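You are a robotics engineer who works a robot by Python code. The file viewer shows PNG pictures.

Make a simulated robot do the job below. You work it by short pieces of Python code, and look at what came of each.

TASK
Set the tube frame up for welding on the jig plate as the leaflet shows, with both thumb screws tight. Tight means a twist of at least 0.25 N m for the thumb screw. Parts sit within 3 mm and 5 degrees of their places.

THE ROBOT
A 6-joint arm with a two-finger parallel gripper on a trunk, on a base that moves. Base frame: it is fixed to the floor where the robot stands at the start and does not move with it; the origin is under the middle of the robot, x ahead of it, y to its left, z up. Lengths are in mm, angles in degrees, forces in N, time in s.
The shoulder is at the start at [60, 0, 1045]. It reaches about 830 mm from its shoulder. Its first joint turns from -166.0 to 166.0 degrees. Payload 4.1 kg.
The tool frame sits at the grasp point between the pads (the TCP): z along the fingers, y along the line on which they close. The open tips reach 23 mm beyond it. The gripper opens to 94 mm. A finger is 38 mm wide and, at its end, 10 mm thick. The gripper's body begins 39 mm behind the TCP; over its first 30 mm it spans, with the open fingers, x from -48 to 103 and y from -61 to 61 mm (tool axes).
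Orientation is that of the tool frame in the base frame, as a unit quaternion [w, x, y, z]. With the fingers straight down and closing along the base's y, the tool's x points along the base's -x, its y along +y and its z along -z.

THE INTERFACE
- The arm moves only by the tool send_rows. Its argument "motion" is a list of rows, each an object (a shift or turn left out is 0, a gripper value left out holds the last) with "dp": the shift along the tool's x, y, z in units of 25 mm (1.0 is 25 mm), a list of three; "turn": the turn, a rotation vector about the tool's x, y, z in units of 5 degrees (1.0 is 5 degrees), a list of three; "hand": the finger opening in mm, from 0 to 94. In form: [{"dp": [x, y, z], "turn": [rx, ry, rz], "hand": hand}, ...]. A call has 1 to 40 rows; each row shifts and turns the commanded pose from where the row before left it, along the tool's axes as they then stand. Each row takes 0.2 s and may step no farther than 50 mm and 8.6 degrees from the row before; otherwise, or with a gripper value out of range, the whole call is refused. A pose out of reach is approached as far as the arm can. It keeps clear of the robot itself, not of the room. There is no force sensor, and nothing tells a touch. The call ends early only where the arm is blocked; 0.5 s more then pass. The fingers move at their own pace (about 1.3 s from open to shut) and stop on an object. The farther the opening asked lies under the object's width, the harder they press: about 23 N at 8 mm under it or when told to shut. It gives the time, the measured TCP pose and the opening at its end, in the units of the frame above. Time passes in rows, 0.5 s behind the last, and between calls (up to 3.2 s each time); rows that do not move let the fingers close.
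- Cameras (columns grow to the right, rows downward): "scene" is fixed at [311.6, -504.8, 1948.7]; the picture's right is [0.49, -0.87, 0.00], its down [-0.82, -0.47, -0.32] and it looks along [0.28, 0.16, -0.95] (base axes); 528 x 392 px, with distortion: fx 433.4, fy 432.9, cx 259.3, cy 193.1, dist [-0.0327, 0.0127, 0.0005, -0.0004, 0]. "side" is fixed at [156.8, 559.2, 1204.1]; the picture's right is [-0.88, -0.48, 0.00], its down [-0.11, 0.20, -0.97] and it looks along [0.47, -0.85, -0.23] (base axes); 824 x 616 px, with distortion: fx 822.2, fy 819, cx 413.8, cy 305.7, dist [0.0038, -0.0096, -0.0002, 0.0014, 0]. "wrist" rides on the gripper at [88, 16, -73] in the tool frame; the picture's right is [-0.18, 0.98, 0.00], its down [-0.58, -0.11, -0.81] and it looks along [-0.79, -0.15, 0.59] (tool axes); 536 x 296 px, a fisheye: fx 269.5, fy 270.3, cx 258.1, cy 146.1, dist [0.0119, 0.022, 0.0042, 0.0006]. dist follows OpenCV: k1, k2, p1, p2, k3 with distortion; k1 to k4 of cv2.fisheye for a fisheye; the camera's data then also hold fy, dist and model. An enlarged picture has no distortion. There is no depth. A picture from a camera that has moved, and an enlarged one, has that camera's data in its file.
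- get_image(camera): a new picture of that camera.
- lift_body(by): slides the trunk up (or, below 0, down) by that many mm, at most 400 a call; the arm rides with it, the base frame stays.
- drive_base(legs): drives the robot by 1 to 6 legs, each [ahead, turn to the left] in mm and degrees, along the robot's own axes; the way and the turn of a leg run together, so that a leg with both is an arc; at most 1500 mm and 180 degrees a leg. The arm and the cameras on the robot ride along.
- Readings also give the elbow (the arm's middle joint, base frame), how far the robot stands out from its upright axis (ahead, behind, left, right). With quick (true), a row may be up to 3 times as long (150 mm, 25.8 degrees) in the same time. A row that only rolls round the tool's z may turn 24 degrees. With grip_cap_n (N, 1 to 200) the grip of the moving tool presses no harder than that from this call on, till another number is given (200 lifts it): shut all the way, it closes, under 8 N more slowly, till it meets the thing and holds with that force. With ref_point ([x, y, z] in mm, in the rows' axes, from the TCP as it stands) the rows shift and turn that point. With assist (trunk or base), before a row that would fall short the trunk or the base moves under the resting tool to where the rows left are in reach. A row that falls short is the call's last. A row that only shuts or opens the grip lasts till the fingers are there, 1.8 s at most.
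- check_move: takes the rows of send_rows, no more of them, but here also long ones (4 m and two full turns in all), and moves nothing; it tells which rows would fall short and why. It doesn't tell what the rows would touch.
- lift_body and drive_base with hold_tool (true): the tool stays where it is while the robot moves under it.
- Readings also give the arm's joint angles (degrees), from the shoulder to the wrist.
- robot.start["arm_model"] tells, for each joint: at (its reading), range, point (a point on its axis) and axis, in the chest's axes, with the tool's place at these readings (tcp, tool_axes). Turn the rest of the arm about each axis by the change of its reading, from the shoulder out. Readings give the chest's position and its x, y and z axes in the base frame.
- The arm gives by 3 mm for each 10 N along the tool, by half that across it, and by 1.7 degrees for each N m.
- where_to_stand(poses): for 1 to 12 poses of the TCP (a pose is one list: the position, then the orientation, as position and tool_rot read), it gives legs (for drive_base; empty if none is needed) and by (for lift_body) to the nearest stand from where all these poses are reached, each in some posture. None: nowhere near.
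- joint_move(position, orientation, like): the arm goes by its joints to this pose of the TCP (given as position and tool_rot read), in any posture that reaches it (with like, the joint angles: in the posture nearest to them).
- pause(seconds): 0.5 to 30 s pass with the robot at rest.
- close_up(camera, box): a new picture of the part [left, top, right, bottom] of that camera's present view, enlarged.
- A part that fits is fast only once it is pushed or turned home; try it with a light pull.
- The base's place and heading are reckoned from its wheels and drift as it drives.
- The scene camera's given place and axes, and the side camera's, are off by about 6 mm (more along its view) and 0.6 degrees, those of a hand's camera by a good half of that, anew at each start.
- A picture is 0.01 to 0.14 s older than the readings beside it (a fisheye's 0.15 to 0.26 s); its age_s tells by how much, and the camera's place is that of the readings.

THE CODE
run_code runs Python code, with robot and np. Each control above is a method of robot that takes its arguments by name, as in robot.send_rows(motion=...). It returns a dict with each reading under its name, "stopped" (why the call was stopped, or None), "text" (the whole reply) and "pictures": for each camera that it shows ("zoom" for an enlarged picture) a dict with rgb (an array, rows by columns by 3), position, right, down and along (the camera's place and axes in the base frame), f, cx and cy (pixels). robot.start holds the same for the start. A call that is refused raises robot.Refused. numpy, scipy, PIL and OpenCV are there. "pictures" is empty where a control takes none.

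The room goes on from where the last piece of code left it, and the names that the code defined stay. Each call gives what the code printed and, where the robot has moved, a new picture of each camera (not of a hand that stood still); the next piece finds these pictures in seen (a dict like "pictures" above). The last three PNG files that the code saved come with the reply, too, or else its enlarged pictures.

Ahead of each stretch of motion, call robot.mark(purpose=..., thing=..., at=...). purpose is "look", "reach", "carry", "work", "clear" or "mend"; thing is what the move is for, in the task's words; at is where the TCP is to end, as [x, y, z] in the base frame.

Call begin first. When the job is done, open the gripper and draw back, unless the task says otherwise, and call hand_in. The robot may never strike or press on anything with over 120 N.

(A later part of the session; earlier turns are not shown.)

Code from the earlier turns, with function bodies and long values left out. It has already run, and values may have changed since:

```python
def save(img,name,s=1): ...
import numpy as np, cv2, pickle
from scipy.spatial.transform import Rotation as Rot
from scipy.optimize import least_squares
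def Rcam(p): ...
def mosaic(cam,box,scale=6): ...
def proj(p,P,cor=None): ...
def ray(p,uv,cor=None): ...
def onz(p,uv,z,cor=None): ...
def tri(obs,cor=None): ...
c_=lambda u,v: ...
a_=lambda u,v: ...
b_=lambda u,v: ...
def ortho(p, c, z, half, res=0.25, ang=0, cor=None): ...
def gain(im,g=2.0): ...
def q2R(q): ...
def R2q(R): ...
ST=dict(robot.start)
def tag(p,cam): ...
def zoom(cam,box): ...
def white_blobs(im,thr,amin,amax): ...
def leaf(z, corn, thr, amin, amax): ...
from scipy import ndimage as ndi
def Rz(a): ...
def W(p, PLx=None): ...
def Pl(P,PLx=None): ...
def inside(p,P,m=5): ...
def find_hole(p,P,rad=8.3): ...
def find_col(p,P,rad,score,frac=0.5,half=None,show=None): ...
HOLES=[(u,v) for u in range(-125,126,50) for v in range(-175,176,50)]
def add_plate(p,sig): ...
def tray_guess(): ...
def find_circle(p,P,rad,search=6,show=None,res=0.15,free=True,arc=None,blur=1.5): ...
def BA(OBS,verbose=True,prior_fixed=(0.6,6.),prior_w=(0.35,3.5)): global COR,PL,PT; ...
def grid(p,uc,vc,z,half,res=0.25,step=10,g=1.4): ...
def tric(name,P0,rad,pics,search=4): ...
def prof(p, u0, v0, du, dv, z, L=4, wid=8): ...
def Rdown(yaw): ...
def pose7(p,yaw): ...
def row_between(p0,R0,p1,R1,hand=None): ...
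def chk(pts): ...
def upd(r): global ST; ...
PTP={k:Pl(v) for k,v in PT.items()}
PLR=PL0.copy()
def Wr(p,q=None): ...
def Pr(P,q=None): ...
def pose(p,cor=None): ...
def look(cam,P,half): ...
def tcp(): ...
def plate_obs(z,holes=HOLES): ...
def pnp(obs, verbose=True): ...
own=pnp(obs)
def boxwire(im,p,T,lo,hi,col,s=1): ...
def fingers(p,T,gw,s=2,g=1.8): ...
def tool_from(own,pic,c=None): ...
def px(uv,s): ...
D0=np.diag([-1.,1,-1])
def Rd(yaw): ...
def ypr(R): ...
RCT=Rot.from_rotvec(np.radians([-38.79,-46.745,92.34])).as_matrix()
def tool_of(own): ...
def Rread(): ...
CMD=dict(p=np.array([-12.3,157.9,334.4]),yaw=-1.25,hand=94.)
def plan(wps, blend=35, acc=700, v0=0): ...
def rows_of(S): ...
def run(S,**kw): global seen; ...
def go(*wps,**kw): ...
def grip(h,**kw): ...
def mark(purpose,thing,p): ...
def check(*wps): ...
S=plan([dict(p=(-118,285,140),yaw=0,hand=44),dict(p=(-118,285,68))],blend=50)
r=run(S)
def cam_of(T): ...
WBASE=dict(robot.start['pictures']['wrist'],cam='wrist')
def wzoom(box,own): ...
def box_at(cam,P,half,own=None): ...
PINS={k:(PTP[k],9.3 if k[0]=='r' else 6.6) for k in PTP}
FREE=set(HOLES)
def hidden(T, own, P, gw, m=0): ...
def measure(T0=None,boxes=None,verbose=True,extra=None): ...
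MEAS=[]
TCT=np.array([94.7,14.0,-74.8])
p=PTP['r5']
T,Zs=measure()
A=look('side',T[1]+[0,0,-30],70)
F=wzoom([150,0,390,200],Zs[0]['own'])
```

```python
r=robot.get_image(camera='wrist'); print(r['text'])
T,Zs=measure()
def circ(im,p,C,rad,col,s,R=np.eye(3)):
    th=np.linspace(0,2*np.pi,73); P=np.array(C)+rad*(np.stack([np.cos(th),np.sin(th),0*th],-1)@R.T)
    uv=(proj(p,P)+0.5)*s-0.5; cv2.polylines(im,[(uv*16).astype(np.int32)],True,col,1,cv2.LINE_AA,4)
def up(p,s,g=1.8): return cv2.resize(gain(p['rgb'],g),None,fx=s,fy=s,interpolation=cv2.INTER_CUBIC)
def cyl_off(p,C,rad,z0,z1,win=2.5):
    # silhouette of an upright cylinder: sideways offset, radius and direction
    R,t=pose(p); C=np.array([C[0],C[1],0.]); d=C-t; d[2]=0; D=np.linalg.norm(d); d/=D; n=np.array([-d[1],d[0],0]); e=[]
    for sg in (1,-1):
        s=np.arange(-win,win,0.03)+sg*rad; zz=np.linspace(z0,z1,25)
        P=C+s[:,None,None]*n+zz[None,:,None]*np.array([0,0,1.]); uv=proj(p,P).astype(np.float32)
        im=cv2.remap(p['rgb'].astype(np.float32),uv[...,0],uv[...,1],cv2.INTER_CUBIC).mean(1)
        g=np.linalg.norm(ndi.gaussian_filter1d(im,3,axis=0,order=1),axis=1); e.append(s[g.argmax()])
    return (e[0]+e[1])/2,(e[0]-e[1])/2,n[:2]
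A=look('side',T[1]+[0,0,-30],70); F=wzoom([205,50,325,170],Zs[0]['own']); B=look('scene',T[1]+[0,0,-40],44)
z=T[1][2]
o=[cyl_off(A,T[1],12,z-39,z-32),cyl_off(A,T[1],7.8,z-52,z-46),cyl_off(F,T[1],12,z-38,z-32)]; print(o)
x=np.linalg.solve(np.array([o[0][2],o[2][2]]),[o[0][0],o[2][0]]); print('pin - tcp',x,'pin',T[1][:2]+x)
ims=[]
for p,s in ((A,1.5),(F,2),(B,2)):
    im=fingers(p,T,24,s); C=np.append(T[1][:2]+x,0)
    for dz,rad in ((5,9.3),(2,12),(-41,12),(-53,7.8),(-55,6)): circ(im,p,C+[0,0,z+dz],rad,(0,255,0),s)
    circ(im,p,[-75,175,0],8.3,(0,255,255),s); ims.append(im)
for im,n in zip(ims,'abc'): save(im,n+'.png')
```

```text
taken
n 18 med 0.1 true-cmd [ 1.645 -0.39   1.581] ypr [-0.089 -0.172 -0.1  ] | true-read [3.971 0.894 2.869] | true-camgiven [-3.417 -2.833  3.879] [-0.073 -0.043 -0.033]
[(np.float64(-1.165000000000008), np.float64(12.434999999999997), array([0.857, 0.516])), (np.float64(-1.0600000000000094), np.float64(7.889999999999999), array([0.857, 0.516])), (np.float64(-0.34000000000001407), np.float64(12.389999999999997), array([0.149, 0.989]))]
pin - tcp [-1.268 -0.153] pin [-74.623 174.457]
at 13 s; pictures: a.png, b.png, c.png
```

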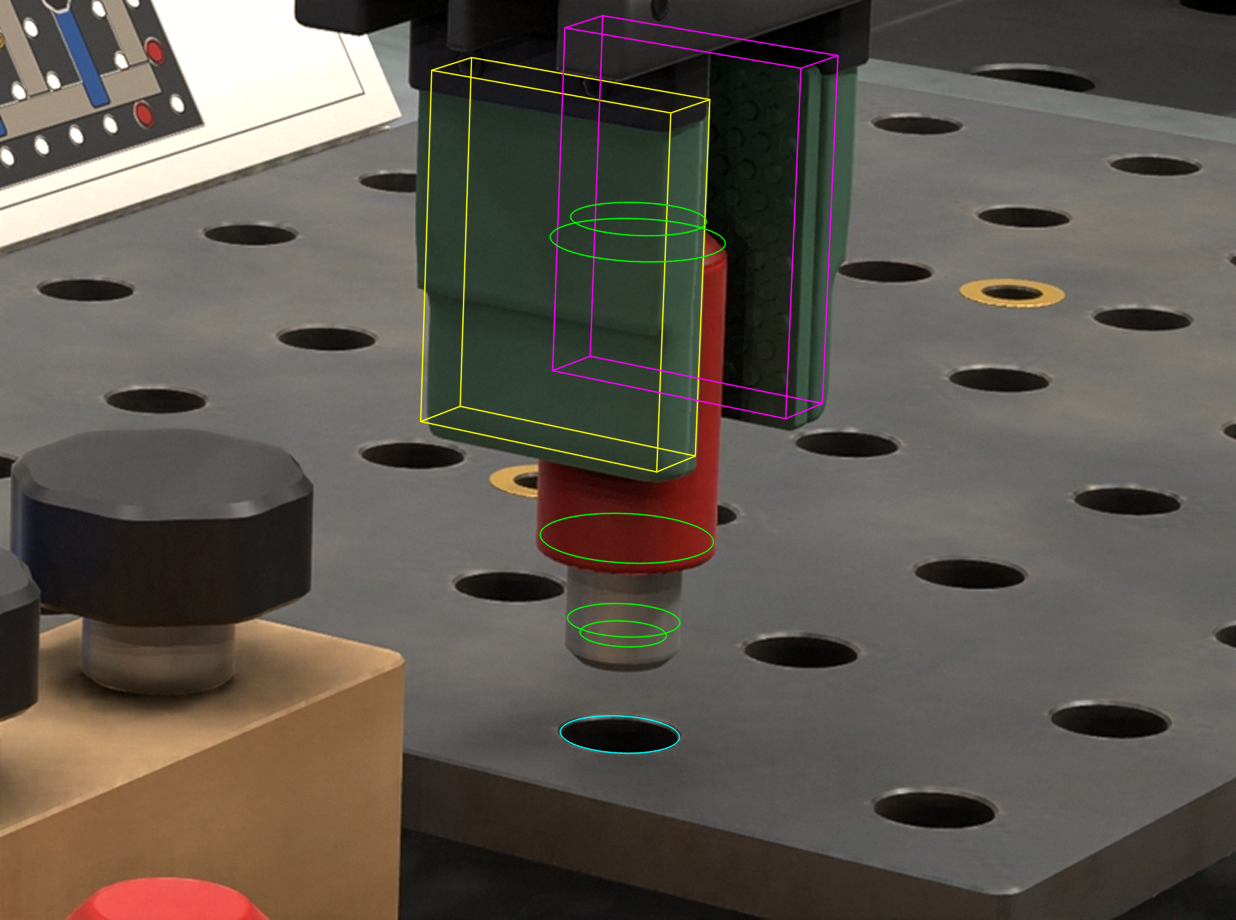

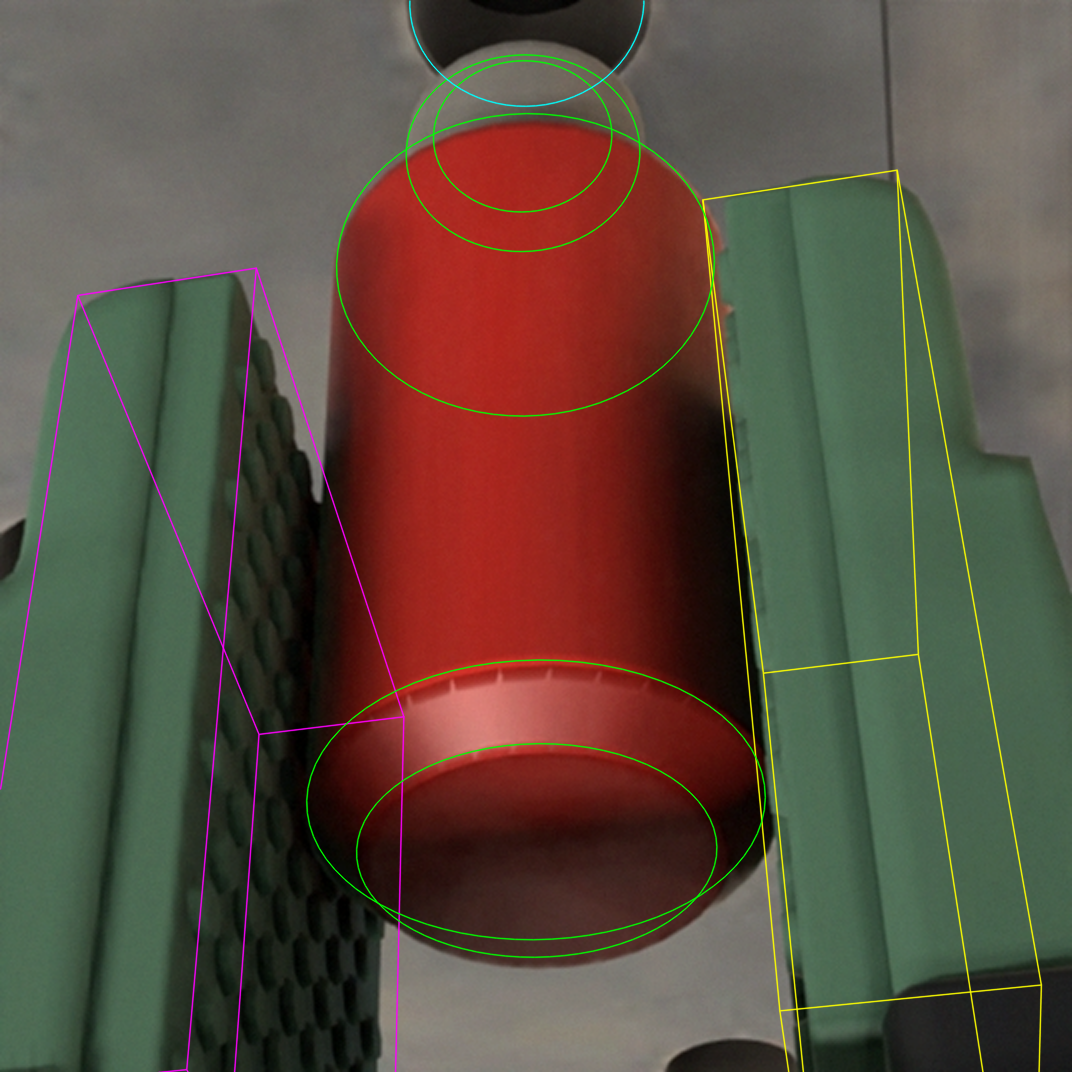

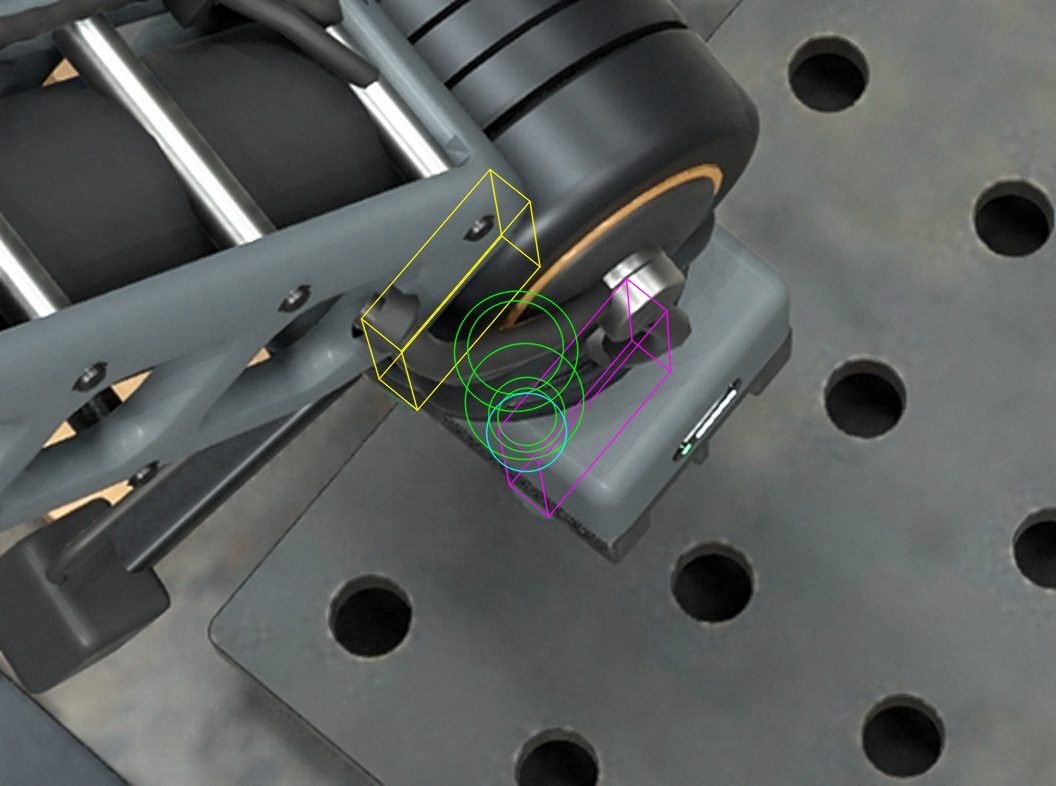

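```python
z=Zs[1]; sh=[]
for h in [(-125,125),(-75,125),(-25,125),(-125,75),(-75,75),(-25,75),(25,75),(25,125),(-125,175)]:
    for z in Zs:
        P=np.array([h[0],h[1],0.]); uv=find_hole(z,P)
        if uv is None: continue
        f=find_circle(z,P,8.3,2,sh,blur=2)
        print(h,onz(z,uv,0)[:2]-h,onz(z,f[0],0)[:2]-h,np.array(f[1:])); 
        sh[-1]=cv2.resize(gain(ortho(z,P,0,12,0.1)[0],2.5),(240,240)); cv2.circle(sh[-1],(120,120),83,(0,255,0),1); break
while len(sh)%5: sh.append(sh[0]*0)
save(np.vstack([np.hstack(sh[i:i+5]) for i in range(0,len(sh),5)]),'a.png')
A2=look('side',T[1]+[0,0,30],70); im=up(A2,1.5,2.5)
SCR=np.array([[25.5,y,-48.0] for y in (40,22,-22,-40)])
for P in SCR@T[0].T+T[1]: circ(im,A2,P,2.3,(0,255,0),1.5,np.array([[0,0,1],[1,0,0],[0,1,0.]]))
save(im,'b.png')
F=wzoom([100,50,450,240],Zs[0]['own']); print([px(u,2.5) for u in [(1070,876),(834,891),(331,926),(149,939)]],proj(F,SCR@T[0].T+T[1]))
```

```text
(-75, 125) [-0.167  0.082] [-0.225  0.201] [ 8.176 79.     0.174]
(-125, 75) [-0.044  0.103] [-0.07   0.338] [ 8.136 87.     0.15 ]
(-75, 75) [-0.154  0.213] [-0.182  0.309] [ 8.063 90.     0.126]
(-25, 75) [-0.225  0.229] [-0.24   0.314] [ 8.044 89.     0.125]
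[array([427.7, 350.1]), array([333.3, 356.1]), array([132.1, 370.1]), array([ 59.3, 375.3])] [[428.441 350.01 ]
 [334.573 356.503]
 [132.916 370.45 ]
 [ 60.075 375.488]]
at 13 s; pictures: a.png, b.png
```

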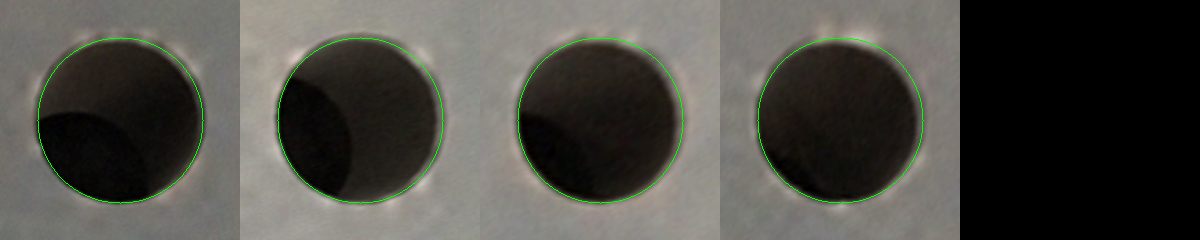

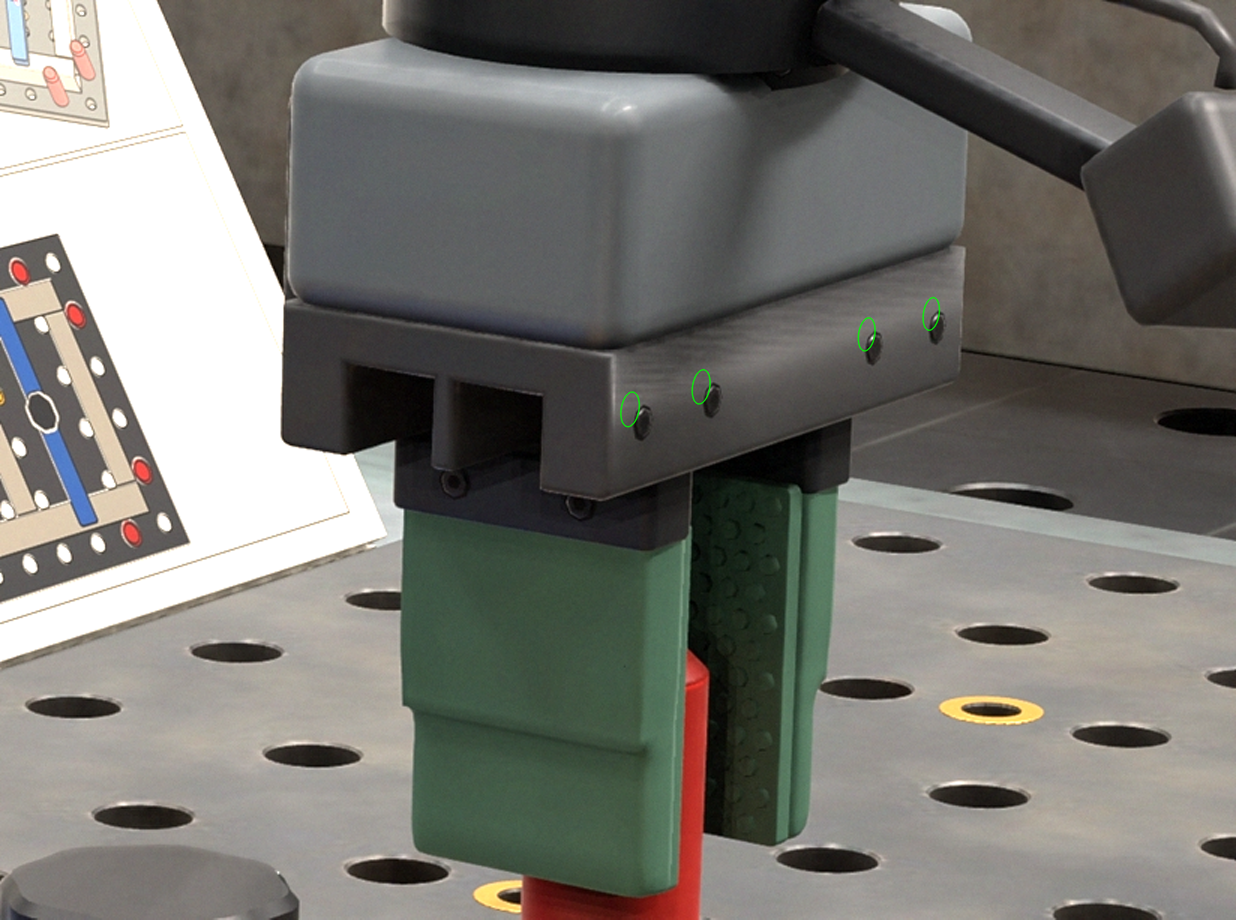

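```python
own=Zs[0]['own']; S3=[]
for a,f_ in [((641.5,422),(1070,876)),((711,399),(834,891)),((872.5,347),(331,926)),((935.5,327),(149,939))]:
    P,e=tri([(A2,px(a,1.5)),(F,px(f_,2.5))]); S3.append((P-T[1])@T[0]); print(P,e,S3[-1])
S3=np.array(S3); print(S3.mean(0))
# finger silhouettes in the side view: tip height and side edges
def edge_line(p,P0,P1,n,win=3):
    s=np.arange(-win,win,0.03); L=np.linspace(P0,P1,25); P=L[None]+s[:,None,None]*np.array(n,float)
    uv=proj(p,P).astype(np.float32); im=cv2.remap(p['rgb'].astype(np.float32),uv[...,0],uv[...,1],cv2.INTER_CUBIC).mean(1)
    g=np.linalg.norm(ndi.gaussian_filter1d(im,3,axis=0,order=1),axis=1); return round(float(s[g.argmax()]),2)
def TP(x,T_=None): 
    T_=T_ or T; return T_[0]@np.array(x,float)+T_[1]
print('tip z',edge_line(A,TP((12,-12.5,23)),TP((17,-12.5,23)),(0,0,1)))
print('pin shoulder',edge_line(A,T[1]+[-1.27+6.5-2,-.15+10.7-1,-41],T[1]+[-1.27+6.5+2,-.15+10.7+1,-41],(0,0,1)))
for dx,dz in ((1.3,1.5),):
    T2=(T[0],TP((dx,0.2,dz)))
    save(fingers(A,T2,25,2),'a.png'); save(fingers(wzoom([150,0,390,200],own),T2,25,2.2),'b.png')
```

```text
[-100.176  214.291  116.81 ] [1.04, 1.04] [ 26.748  39.561 -47.371]
[-100.106  196.426  116.792] [0.95, 0.95] [ 26.647  21.696 -47.325]
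[-99.841 152.8   116.745] [0.94, 0.94] [ 26.306 -21.929 -47.21 ]
[-99.603 134.72  116.669] [0.98, 0.98] [ 26.037 -40.009 -47.105]
[ 26.435  -0.17  -47.253]
tip z -1.83
pin shoulder -2.07
at 13 s; pictures: a.png, b.png
```

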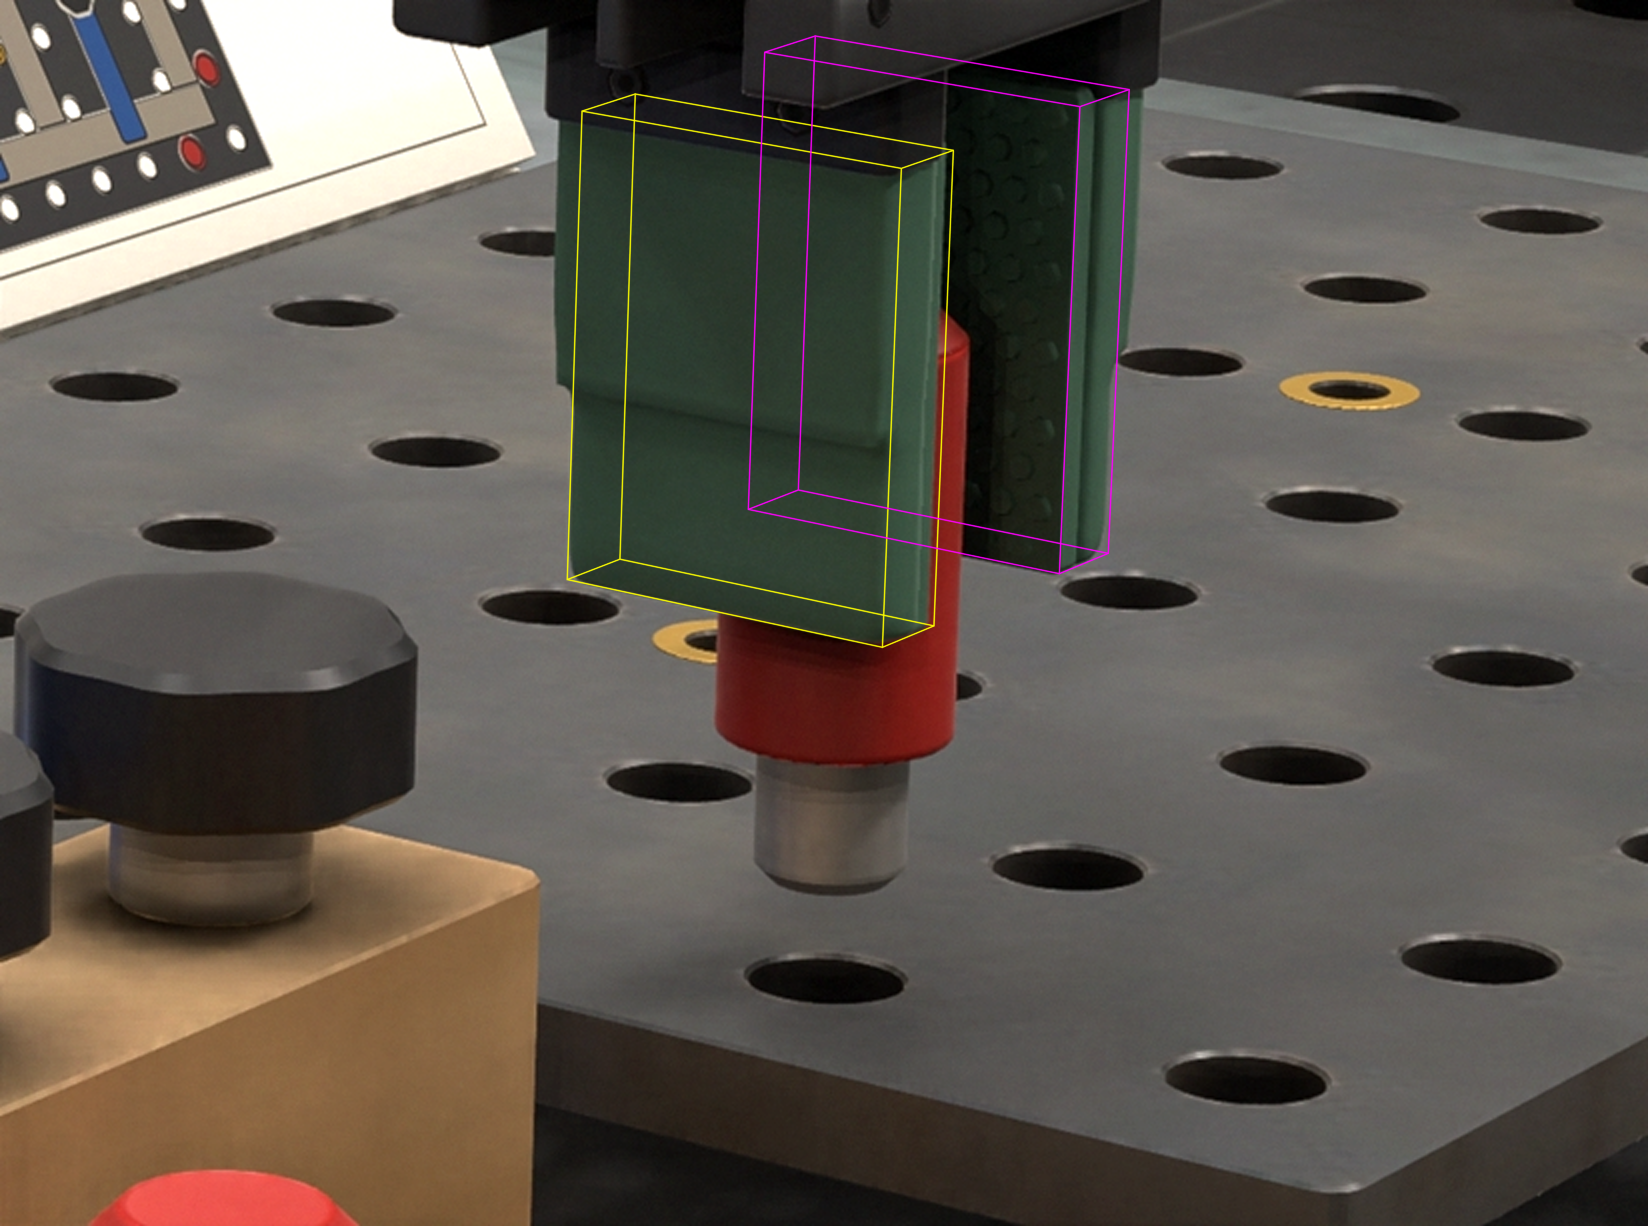

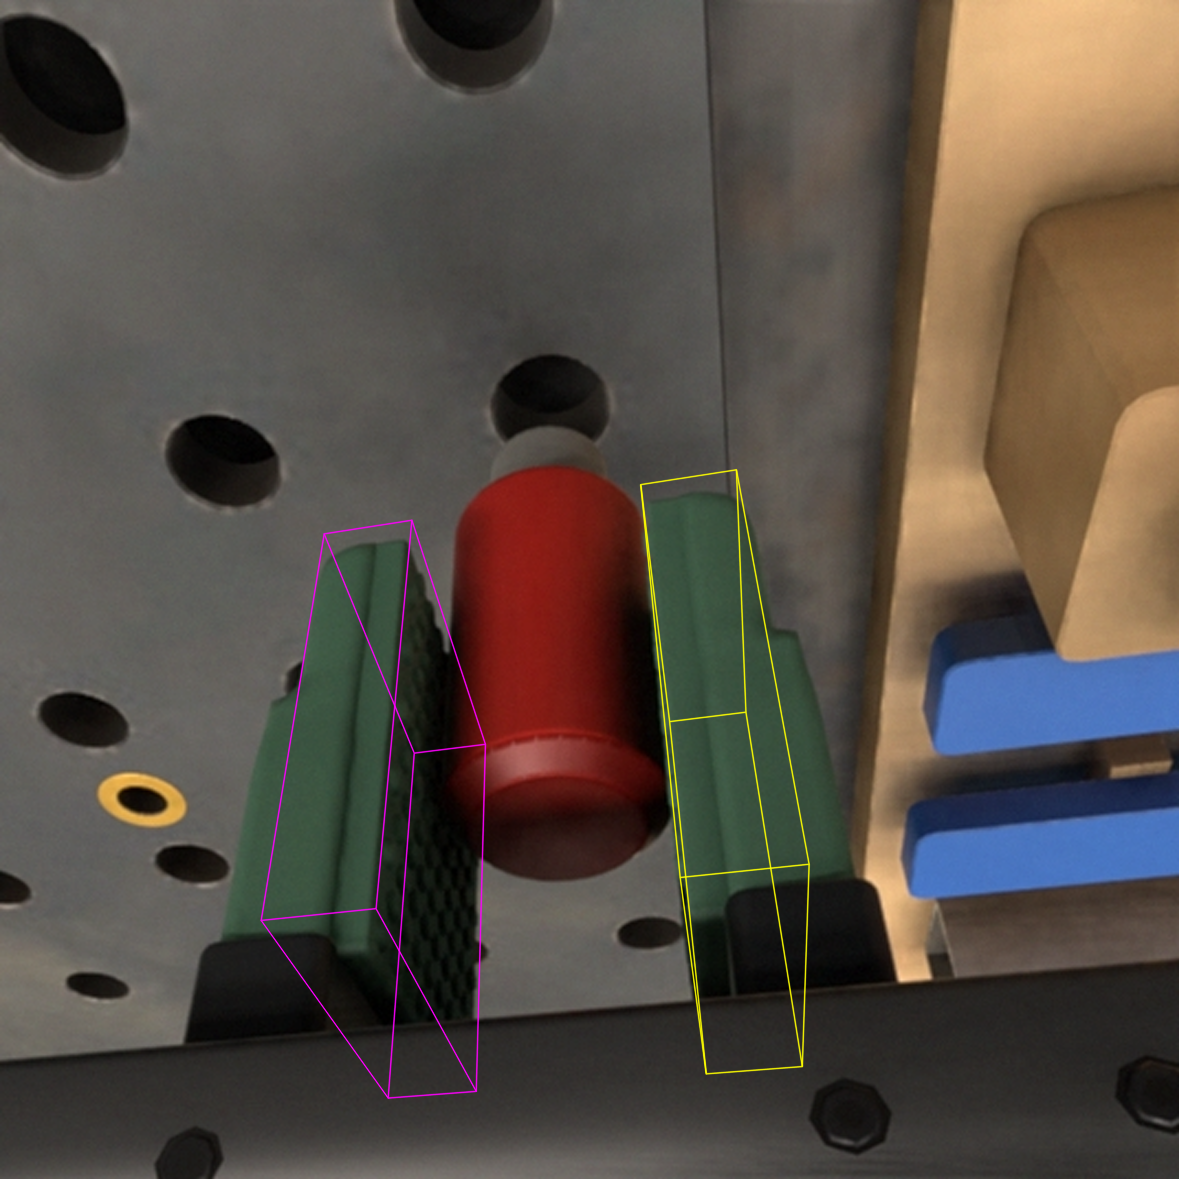

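```python
r=robot.pause(seconds=0.5); upd(r); print(ST['t'],tcp()-CMD['p'])
T,Zs=measure()
A=look('side',T[1]+[0,0,-30],70); F=wzoom([205,50,325,170],Zs[0]['own']); print(A['age_s'],F['age_s'])
z=T[1][2]
o=[cyl_off(A,T[1],12.5,z-39,z-32),cyl_off(A,T[1],7.8,z-52,z-46),cyl_off(F,T[1],12.5,z-38,z-32)]; print(o)
x=np.linalg.solve(np.array([o[0][2],o[2][2]]),[o[0][0],o[2][0]]); print('pin - tcp',x,'pin',T[1][:2]+x)
print('tip z',edge_line(A,TP((12,-12.5,23)),TP((17,-12.5,23)),(0,0,1)))
save(fingers(A,T,25,1.5),'a.png')
```

```text
13.7 [-2.262 -1.069 -1.488]
n 16 med 0.08 true-cmd [ 1.397 -0.466 -1.003] ypr [-0.134 -0.202 -0.061] | true-read [3.659 0.603 0.485] | true-camgiven [-3.728 -3.141  1.399] [-0.075 -0.041 -0.02 ]
0.09 0.231
[(np.float64(-0.8350000000000106), np.float64(12.485), array([0.857, 0.516])), (np.float64(-0.7150000000000114), np.float64(7.845), array([0.857, 0.516])), (np.float64(-0.35500000000001375), np.float64(12.395), array([0.149, 0.989]))]
pin - tcp [-0.834 -0.234] pin [-74.438 174.301]
tip z 0.15
at 14 s; pictures: scene, wrist, side, a.png
```

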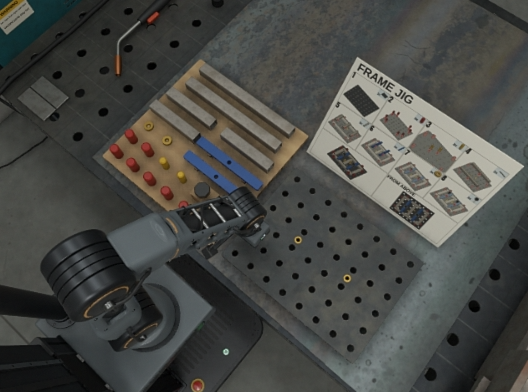

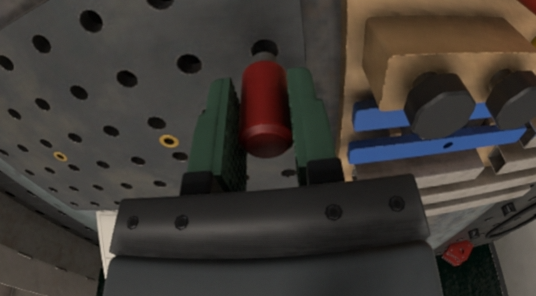

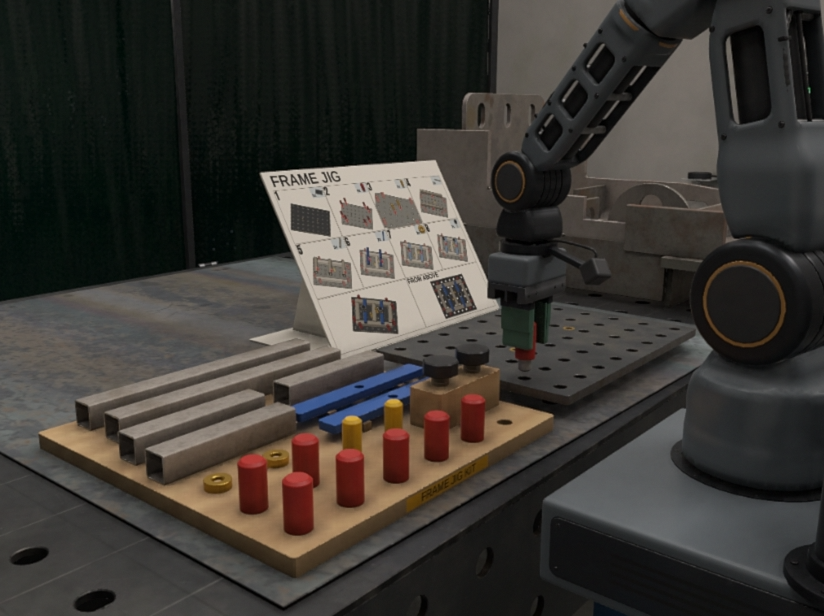

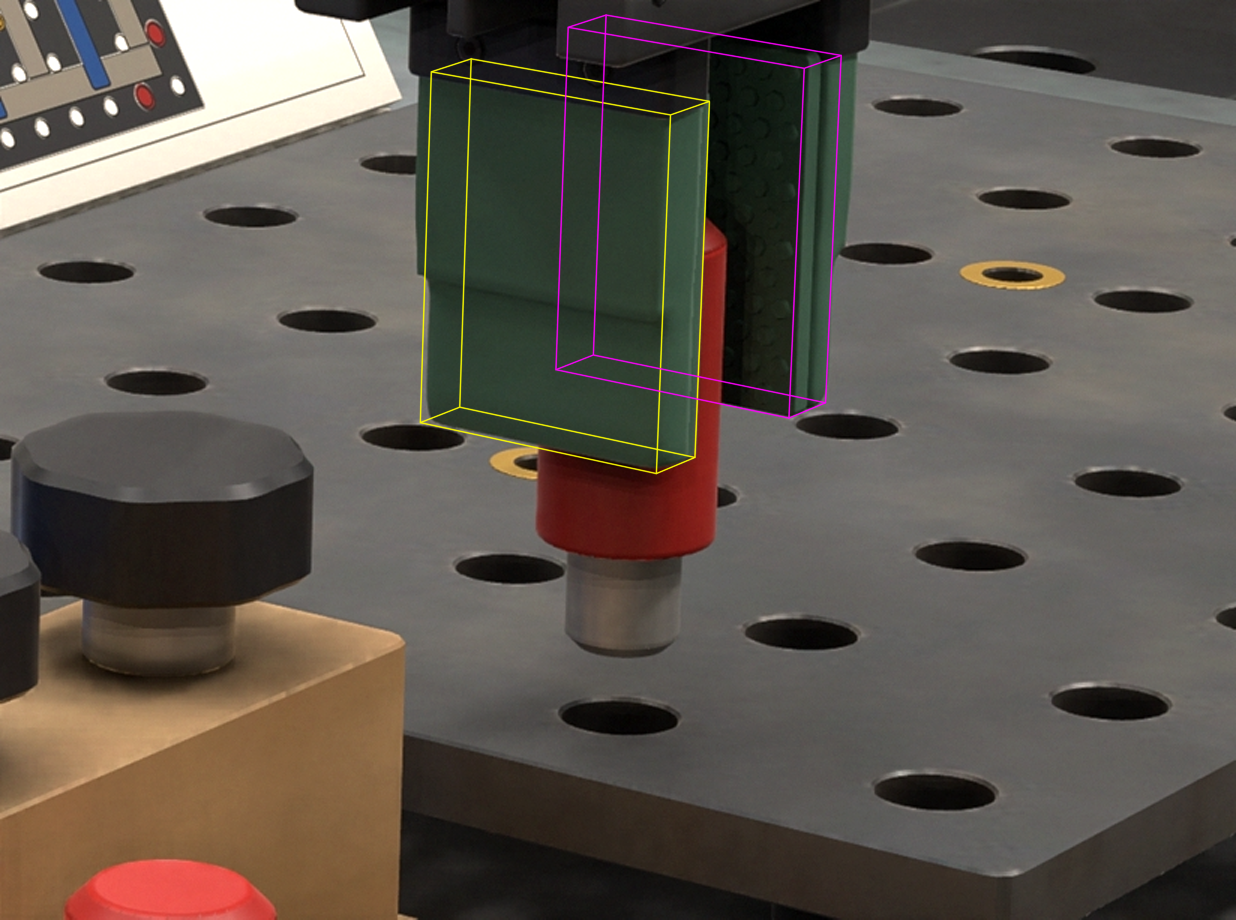

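```python
def still(n=1,h=None): return [np.append(CMD['p'],[CMD['yaw'],CMD['hand'] if h is None else h])]*n
def gos(*wps,n=1,**kw):
    pk={k:kw.pop(k) for k in ('blend','acc') if k in kw}
    S=plan(list(wps),**pk); return run(np.vstack([S]+[S[-1:]]*n),**kw)
x,y=CMD['p'][:2]+[-0.56,0.70]
gos(dict(p=(x,y,61),v=40,b=2),dict(p=(x,y,39),v=40))
T,Zs=measure()
A=look('side',T[1]+[0,0,-20],70); save(fingers(A,T,25,1.2),'a.png')
```

```text
t 14.7 cmd [-75.56 175.7   39.  ] 0.0 read-cmd [-1.807 -0.061  1.212] [-0.104 -0.124  0.127] grip 24.8 chest z 1045.4
n 10 med 0.09 true-cmd [ 1.541 -0.149  4.541] ypr [-0.374 -0.226 -0.045] | true-read [ 3.349 -0.089  3.329] | true-camgiven [-2.866 -2.279  3.986] [-0.19  -0.179  0.016]
at 15 s; pictures: scene, wrist, side, a.png
```

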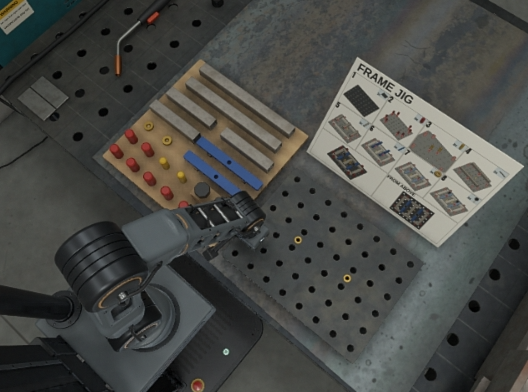

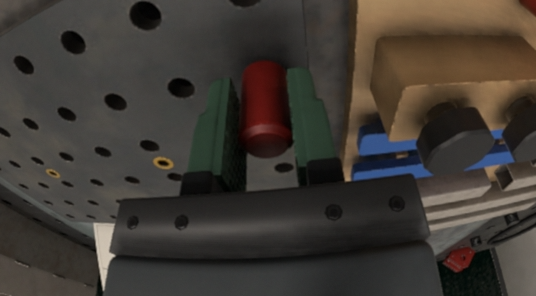

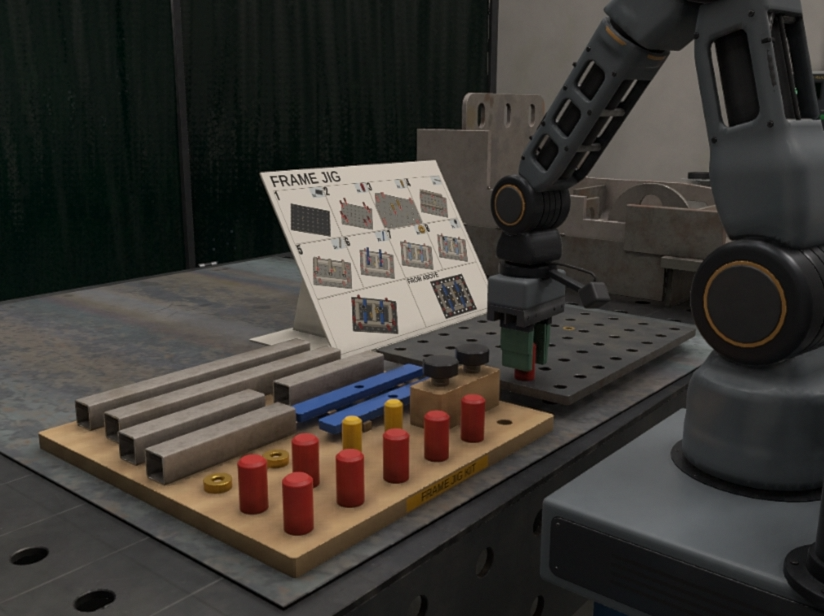

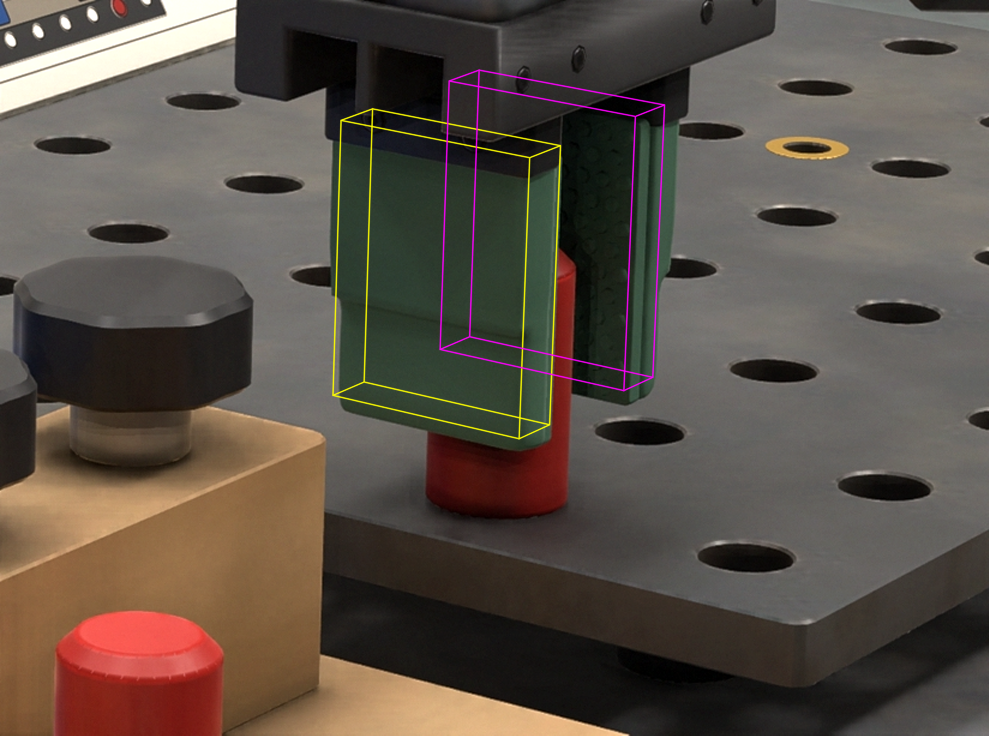

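```python
CMD['p']=CMD['p']+[1.1,-0.3,-1.0]
def settle():
    r=robot.pause(seconds=0.5); upd(r)
def release(thing,h,dz=55):
    mark('clear',thing,CMD['p']+[0,0,dz]); grip(h)
def placed(k,h): 
    PINS[k]=(np.array([h[0],h[1],46.1]),9.3 if k[0]=='r' else 6.6); FREE.discard(h)
def fetch_pin(k,h,off=(0,0,0),off2=(0,0,0)):
    name='red stop pin' if k[0]=='r' else 'yellow locating pin'; d=25 if k[0]=='r' else 19
    p=PTP[k]-off; c=CMD['p']
    mark('reach',name,(p[0],p[1],27))
    go(dict(p=(c[0],c[1],108)),dict(p=(p[0],p[1],108),hand=d+18),dict(p=(p[0],p[1],55),b=5),dict(p=(p[0],p[1],27-off[2]),v=110),blend=28)
    grip(d-10); PINS.pop(k)
    q=np.array([h[0],h[1],66.])-off2
    mark('carry',name,(h[0],h[1],41))
    go(dict(p=(p[0],p[1],48),v=70,b=5),dict(p=(p[0],p[1],132)),dict(p=(q[0],q[1],132)),dict(p=q),blend=30)
    settle()
    return pin_state(k,h)
def pin_state(k,h):
    global T,Zs,A,F
    rad=12.5 if k[0]=='r' else 9.5
    T,Zs=measure()
    A=look('side',T[1]+[0,0,-30],70); F=wzoom([205,50,325,170],Zs[0]['own']); z=T[1][2]
    o=[cyl_off(A,T[1],rad,z-38,z-32),cyl_off(A,T[1],7.85,z-52,z-46),cyl_off(F,T[1],rad,z-38,z-32)]; print([np.round(a[:2],2) for a in o])
    x=np.linalg.solve(np.array([o[0][2],o[2][2]]),[o[0][0],o[2][0]]); C=np.append(T[1][:2]+x,0); err=C[:2]-h; print('pin - tcp',x,'pin - hole',err)
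    ims=[]
    for p,s in ((A,1),(F,613/536)):
        im=up(p,s)
        for dz,rr in ((5,rad-3),(2,rad),(-41,rad),(-55,7.85)): circ(im,p,C+[0,0,z+dz],rr,(0,255,0),s)
        circ(im,p,[h[0],h[1],0],8.3,(0,255,255),s); ims.append(im[:613])
    save(np.hstack([ims[0][:,150:680],ims[1]]),'a.png')
    return err
def insert_pin(k,h,err):
    x,y=CMD['p'][:2]-err; dz=CMD['p'][2]-T[1][2]; z0=tcp()[2]-T[1][2]
    go(dict(p=(x,y,60+dz),v=40,b=2),dict(p=(x,y,39+dz),v=45))
    zt=tcp()[2]-z0; print('z at the end',zt)
    if zt>43.5: raise RuntimeError('pin not home')
    placed(k,h); release('red stop pin' if k[0]=='r' else 'yellow locating pin',43 if k[0]=='r' else 37)
placed('r5',(-75,175)); release('red stop pin',43)
err=fetch_pin('r4',(-125,-125))
```

```text
t 15.7 cmd [-74.46 175.4   38.  ] 0.0 read-cmd [-1.735  1.061  0.212] [-0.104 -0.124  0.127] grip 42.5 chest z 1045.2
t 18.0 cmd [-117.888  346.935   27.   ] 0.0 read-cmd [-3.888  1.668 -0.488] [-0.104 -0.124  0.127] grip 42.5 chest z 1045.2
t 18.9 cmd [-117.888  346.935   27.   ] 0.0 read-cmd [-3.951  1.454 -0.488] [-0.104 -0.124  0.127] grip 24.5 chest z 1045.2
t 22.6 cmd [-125. -125.   66.] 0.0 read-cmd [-4.045  0.702 -0.288] [-0.104 -0.124  0.127] grip 24.5 chest z 1045.2
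n 16 med 0.21 true-cmd [-0.985  0.461  0.924] ypr [-0.076 -0.232 -0.013] | true-read [ 3.176 -0.322  1.312] | true-camgiven [-2.741 -3.276  1.223] [-0.151 -0.092  0.101]
[array([ 0.99, 12.58]), array([1.04, 7.85]), array([-0.07, 12.14])]
pin - tcp [ 1.168 -0.244] pin - hole [0.183 0.217]
at 23 s; pictures: scene, wrist, side, a.png
```

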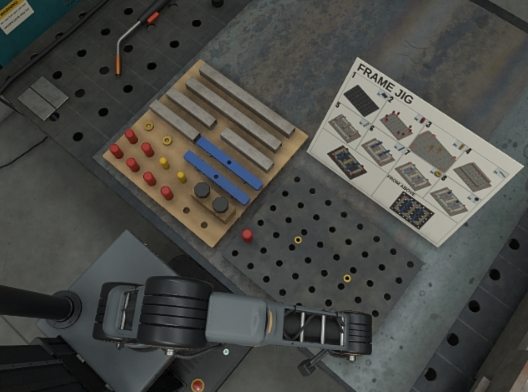

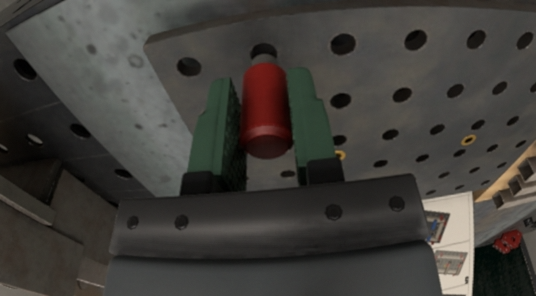

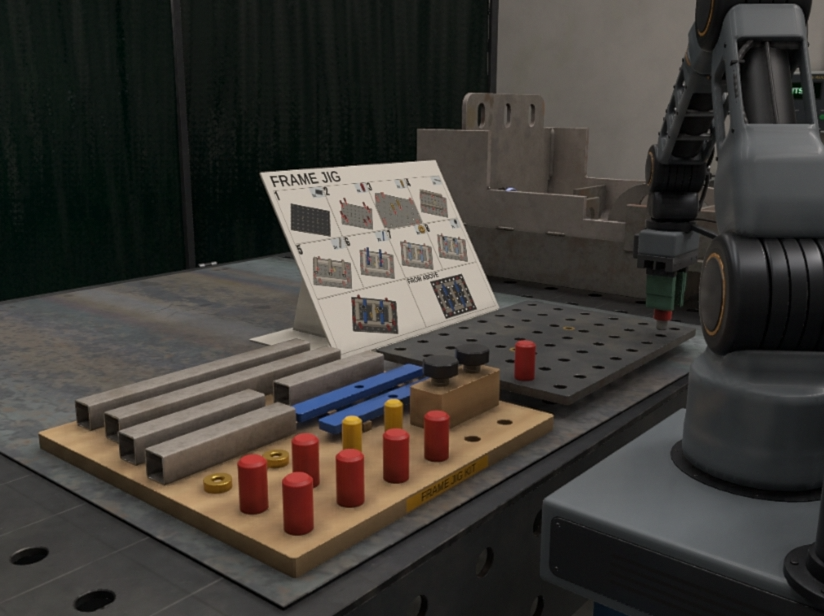

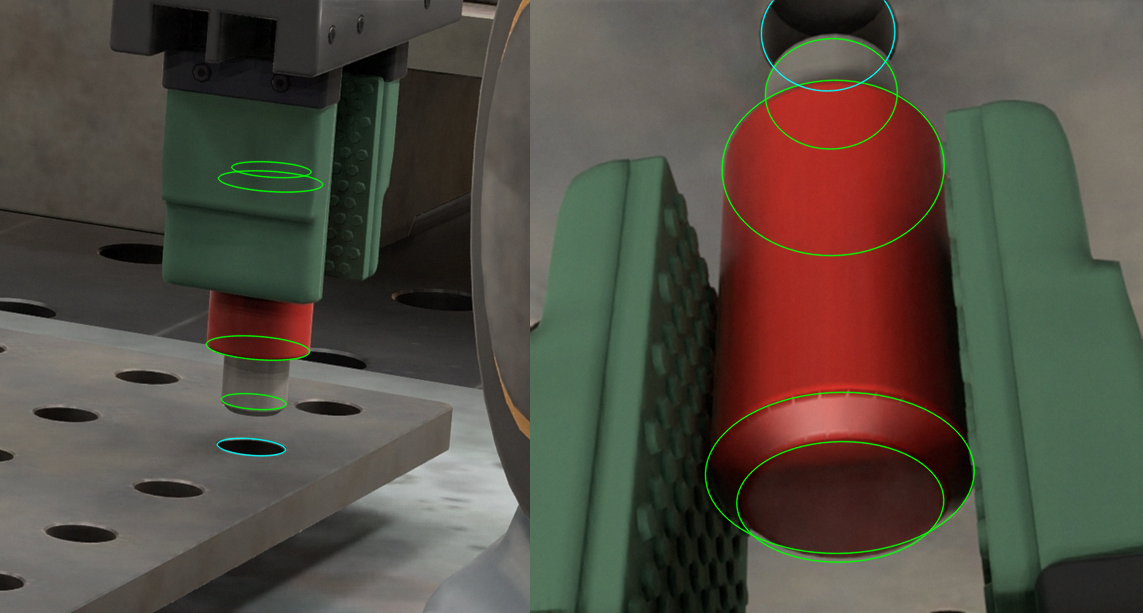

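```python
insert_pin('r4',(-125,-125),err)
CMD['p']=CMD['p']+[-0.7,0.3,0.6]
err=fetch_pin('r3',(-75,-175))
```

```text
t 24.1 cmd [-125.183 -125.217   38.076] 0.0 read-cmd [-4.04   1.904  2.936] [-0.104 -0.124  0.127] grip 24.5 chest z 1045.4
z at the end 42.323857972741166
t 24.9 cmd [-125.183 -125.217   38.076] 0.0 read-cmd [-5.114  1.1    0.136] [ 0.01  -0.114  0.127] grip 42.4 chest z 1045.2
t 28.5 cmd [-117.875  408.889   27.   ] 0.0 read-cmd [-4.674  1.458 -1.088] [-0.104 -0.124  0.127] grip 42.4 chest z 1045.2
t 29.5 cmd [-117.875  408.889   27.   ] 0.0 read-cmd [-4.772  1.44  -0.888] [-0.104 -0.124  0.127] grip 24.6 chest z 1045.2
t 33.5 cmd [ -75. -175.   66.] 0.0 read-cmd [-1.376  3.197 -1.588] [-0.104 -0.124  0.127] grip 24.6 chest z 1045.2
n 15 med 0.2 true-cmd [ 1.615  1.799 -0.035] ypr [-0.07  -0.199 -0.021] | true-read [ 3.107 -1.479  1.653] | true-camgiven [-1.868 -2.997  0.144] [-0.089 -0.052  0.016]
[array([ 2.18, 12.35]), array([2.18, 7.79]), array([ 0.2 , 11.87])]
pin - tcp [ 2.438 -0.16 ] pin - hole [4.053 1.638]
at 34 s; pictures: scene, wrist, side, a.png
```

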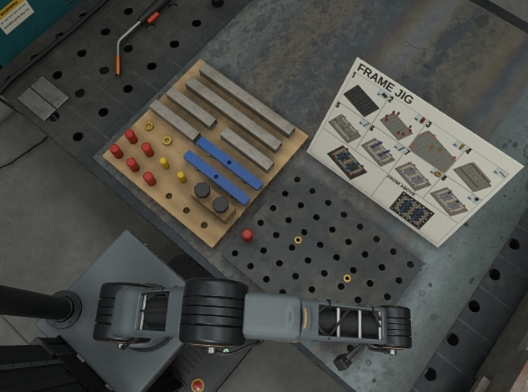

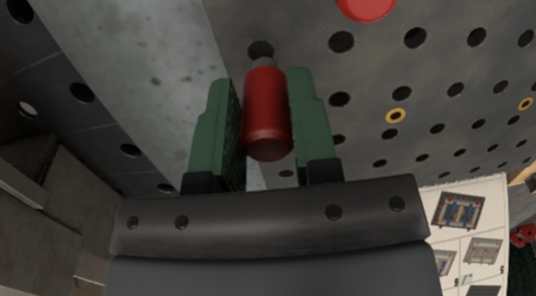

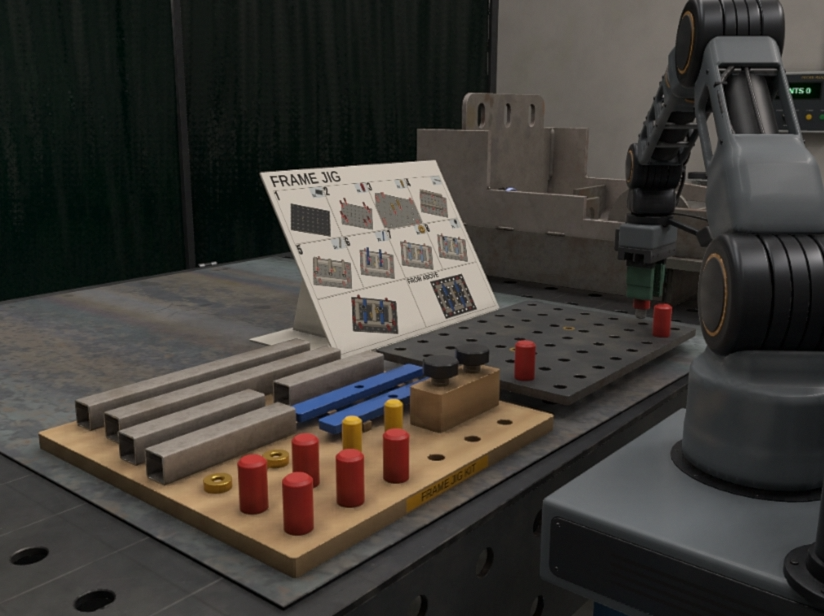

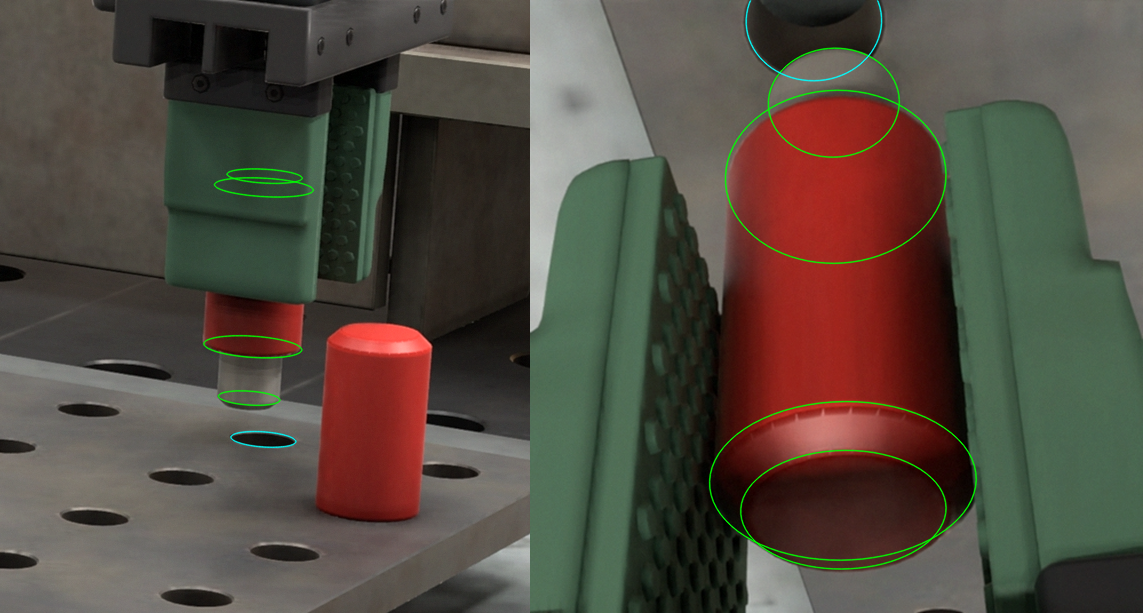

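```python
def insert_pin(k,h,err):
    x,y=CMD['p'][:2]-err; dz=CMD['p'][2]-T[1][2]; z0=tcp()[2]-T[1][2]
    go(dict(p=(x,y,62+dz),v=25,b=1.5),dict(p=(x,y,39+dz),v=42))
    zt=tcp()[2]-z0; print('z at the end',zt)
    if zt>43.8: raise RuntimeError('pin not home')
    placed(k,h); release('red stop pin' if k[0]=='r' else 'yellow locating pin',43 if k[0]=='r' else 37)
insert_pin('r3',(-75,-175),err)
err=fetch_pin('r2',(75,-175),off=np.array([-1.5,0.8,0]),off2=np.array([1.2,1.2,0]))
```

```text
t 35.3 cmd [ -79.053 -176.638   39.035] 0.0 read-cmd [-3.158  2.259  1.177] [ 0.01  -0.114  0.127] grip 24.6 chest z 1045.3
z at the end 41.86468718254065
t 36.0 cmd [ -79.053 -176.638   39.035] 0.0 read-cmd [-1.666  1.309 -1.323] [ 0.01  -0.114  0.127] grip 42.5 chest z 1045.2
t 40.0 cmd [-116.369  470.041   27.   ] 0.0 read-cmd [-2.839  1.775  0.912] [ 0.01  -0.114  0.127] grip 42.5 chest z 1045.2
t 41.0 cmd [-116.369  470.041   27.   ] 0.0 read-cmd [-2.955  1.855  1.112] [ 0.01  -0.114  0.127] grip 24.7 chest z 1045.2
t 45.4 cmd [  73.8 -176.2   66. ] 0.0 read-cmd [-2.411  1.481  1.212] [ 0.01  -0.114  0.127] grip 24.7 chest z 1045.2
n 11 med 0.15 true-cmd [ 0.689  0.651 -0.04 ] ypr [ 0.109 -0.065 -0.037] | true-read [ 3.083 -0.732 -0.952] | true-camgiven [-2.601 -3.498  0.096] [-0.002 -0.152 -0.038]
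[array([-0.85, 12.53]), array([-0.87,  8.04]), array([-0.15, 12.31])]
pin - tcp [-0.967 -0.004] pin - hole [-1.478 -0.553]
at 46 s; pictures: scene, wrist, side, a.png
```

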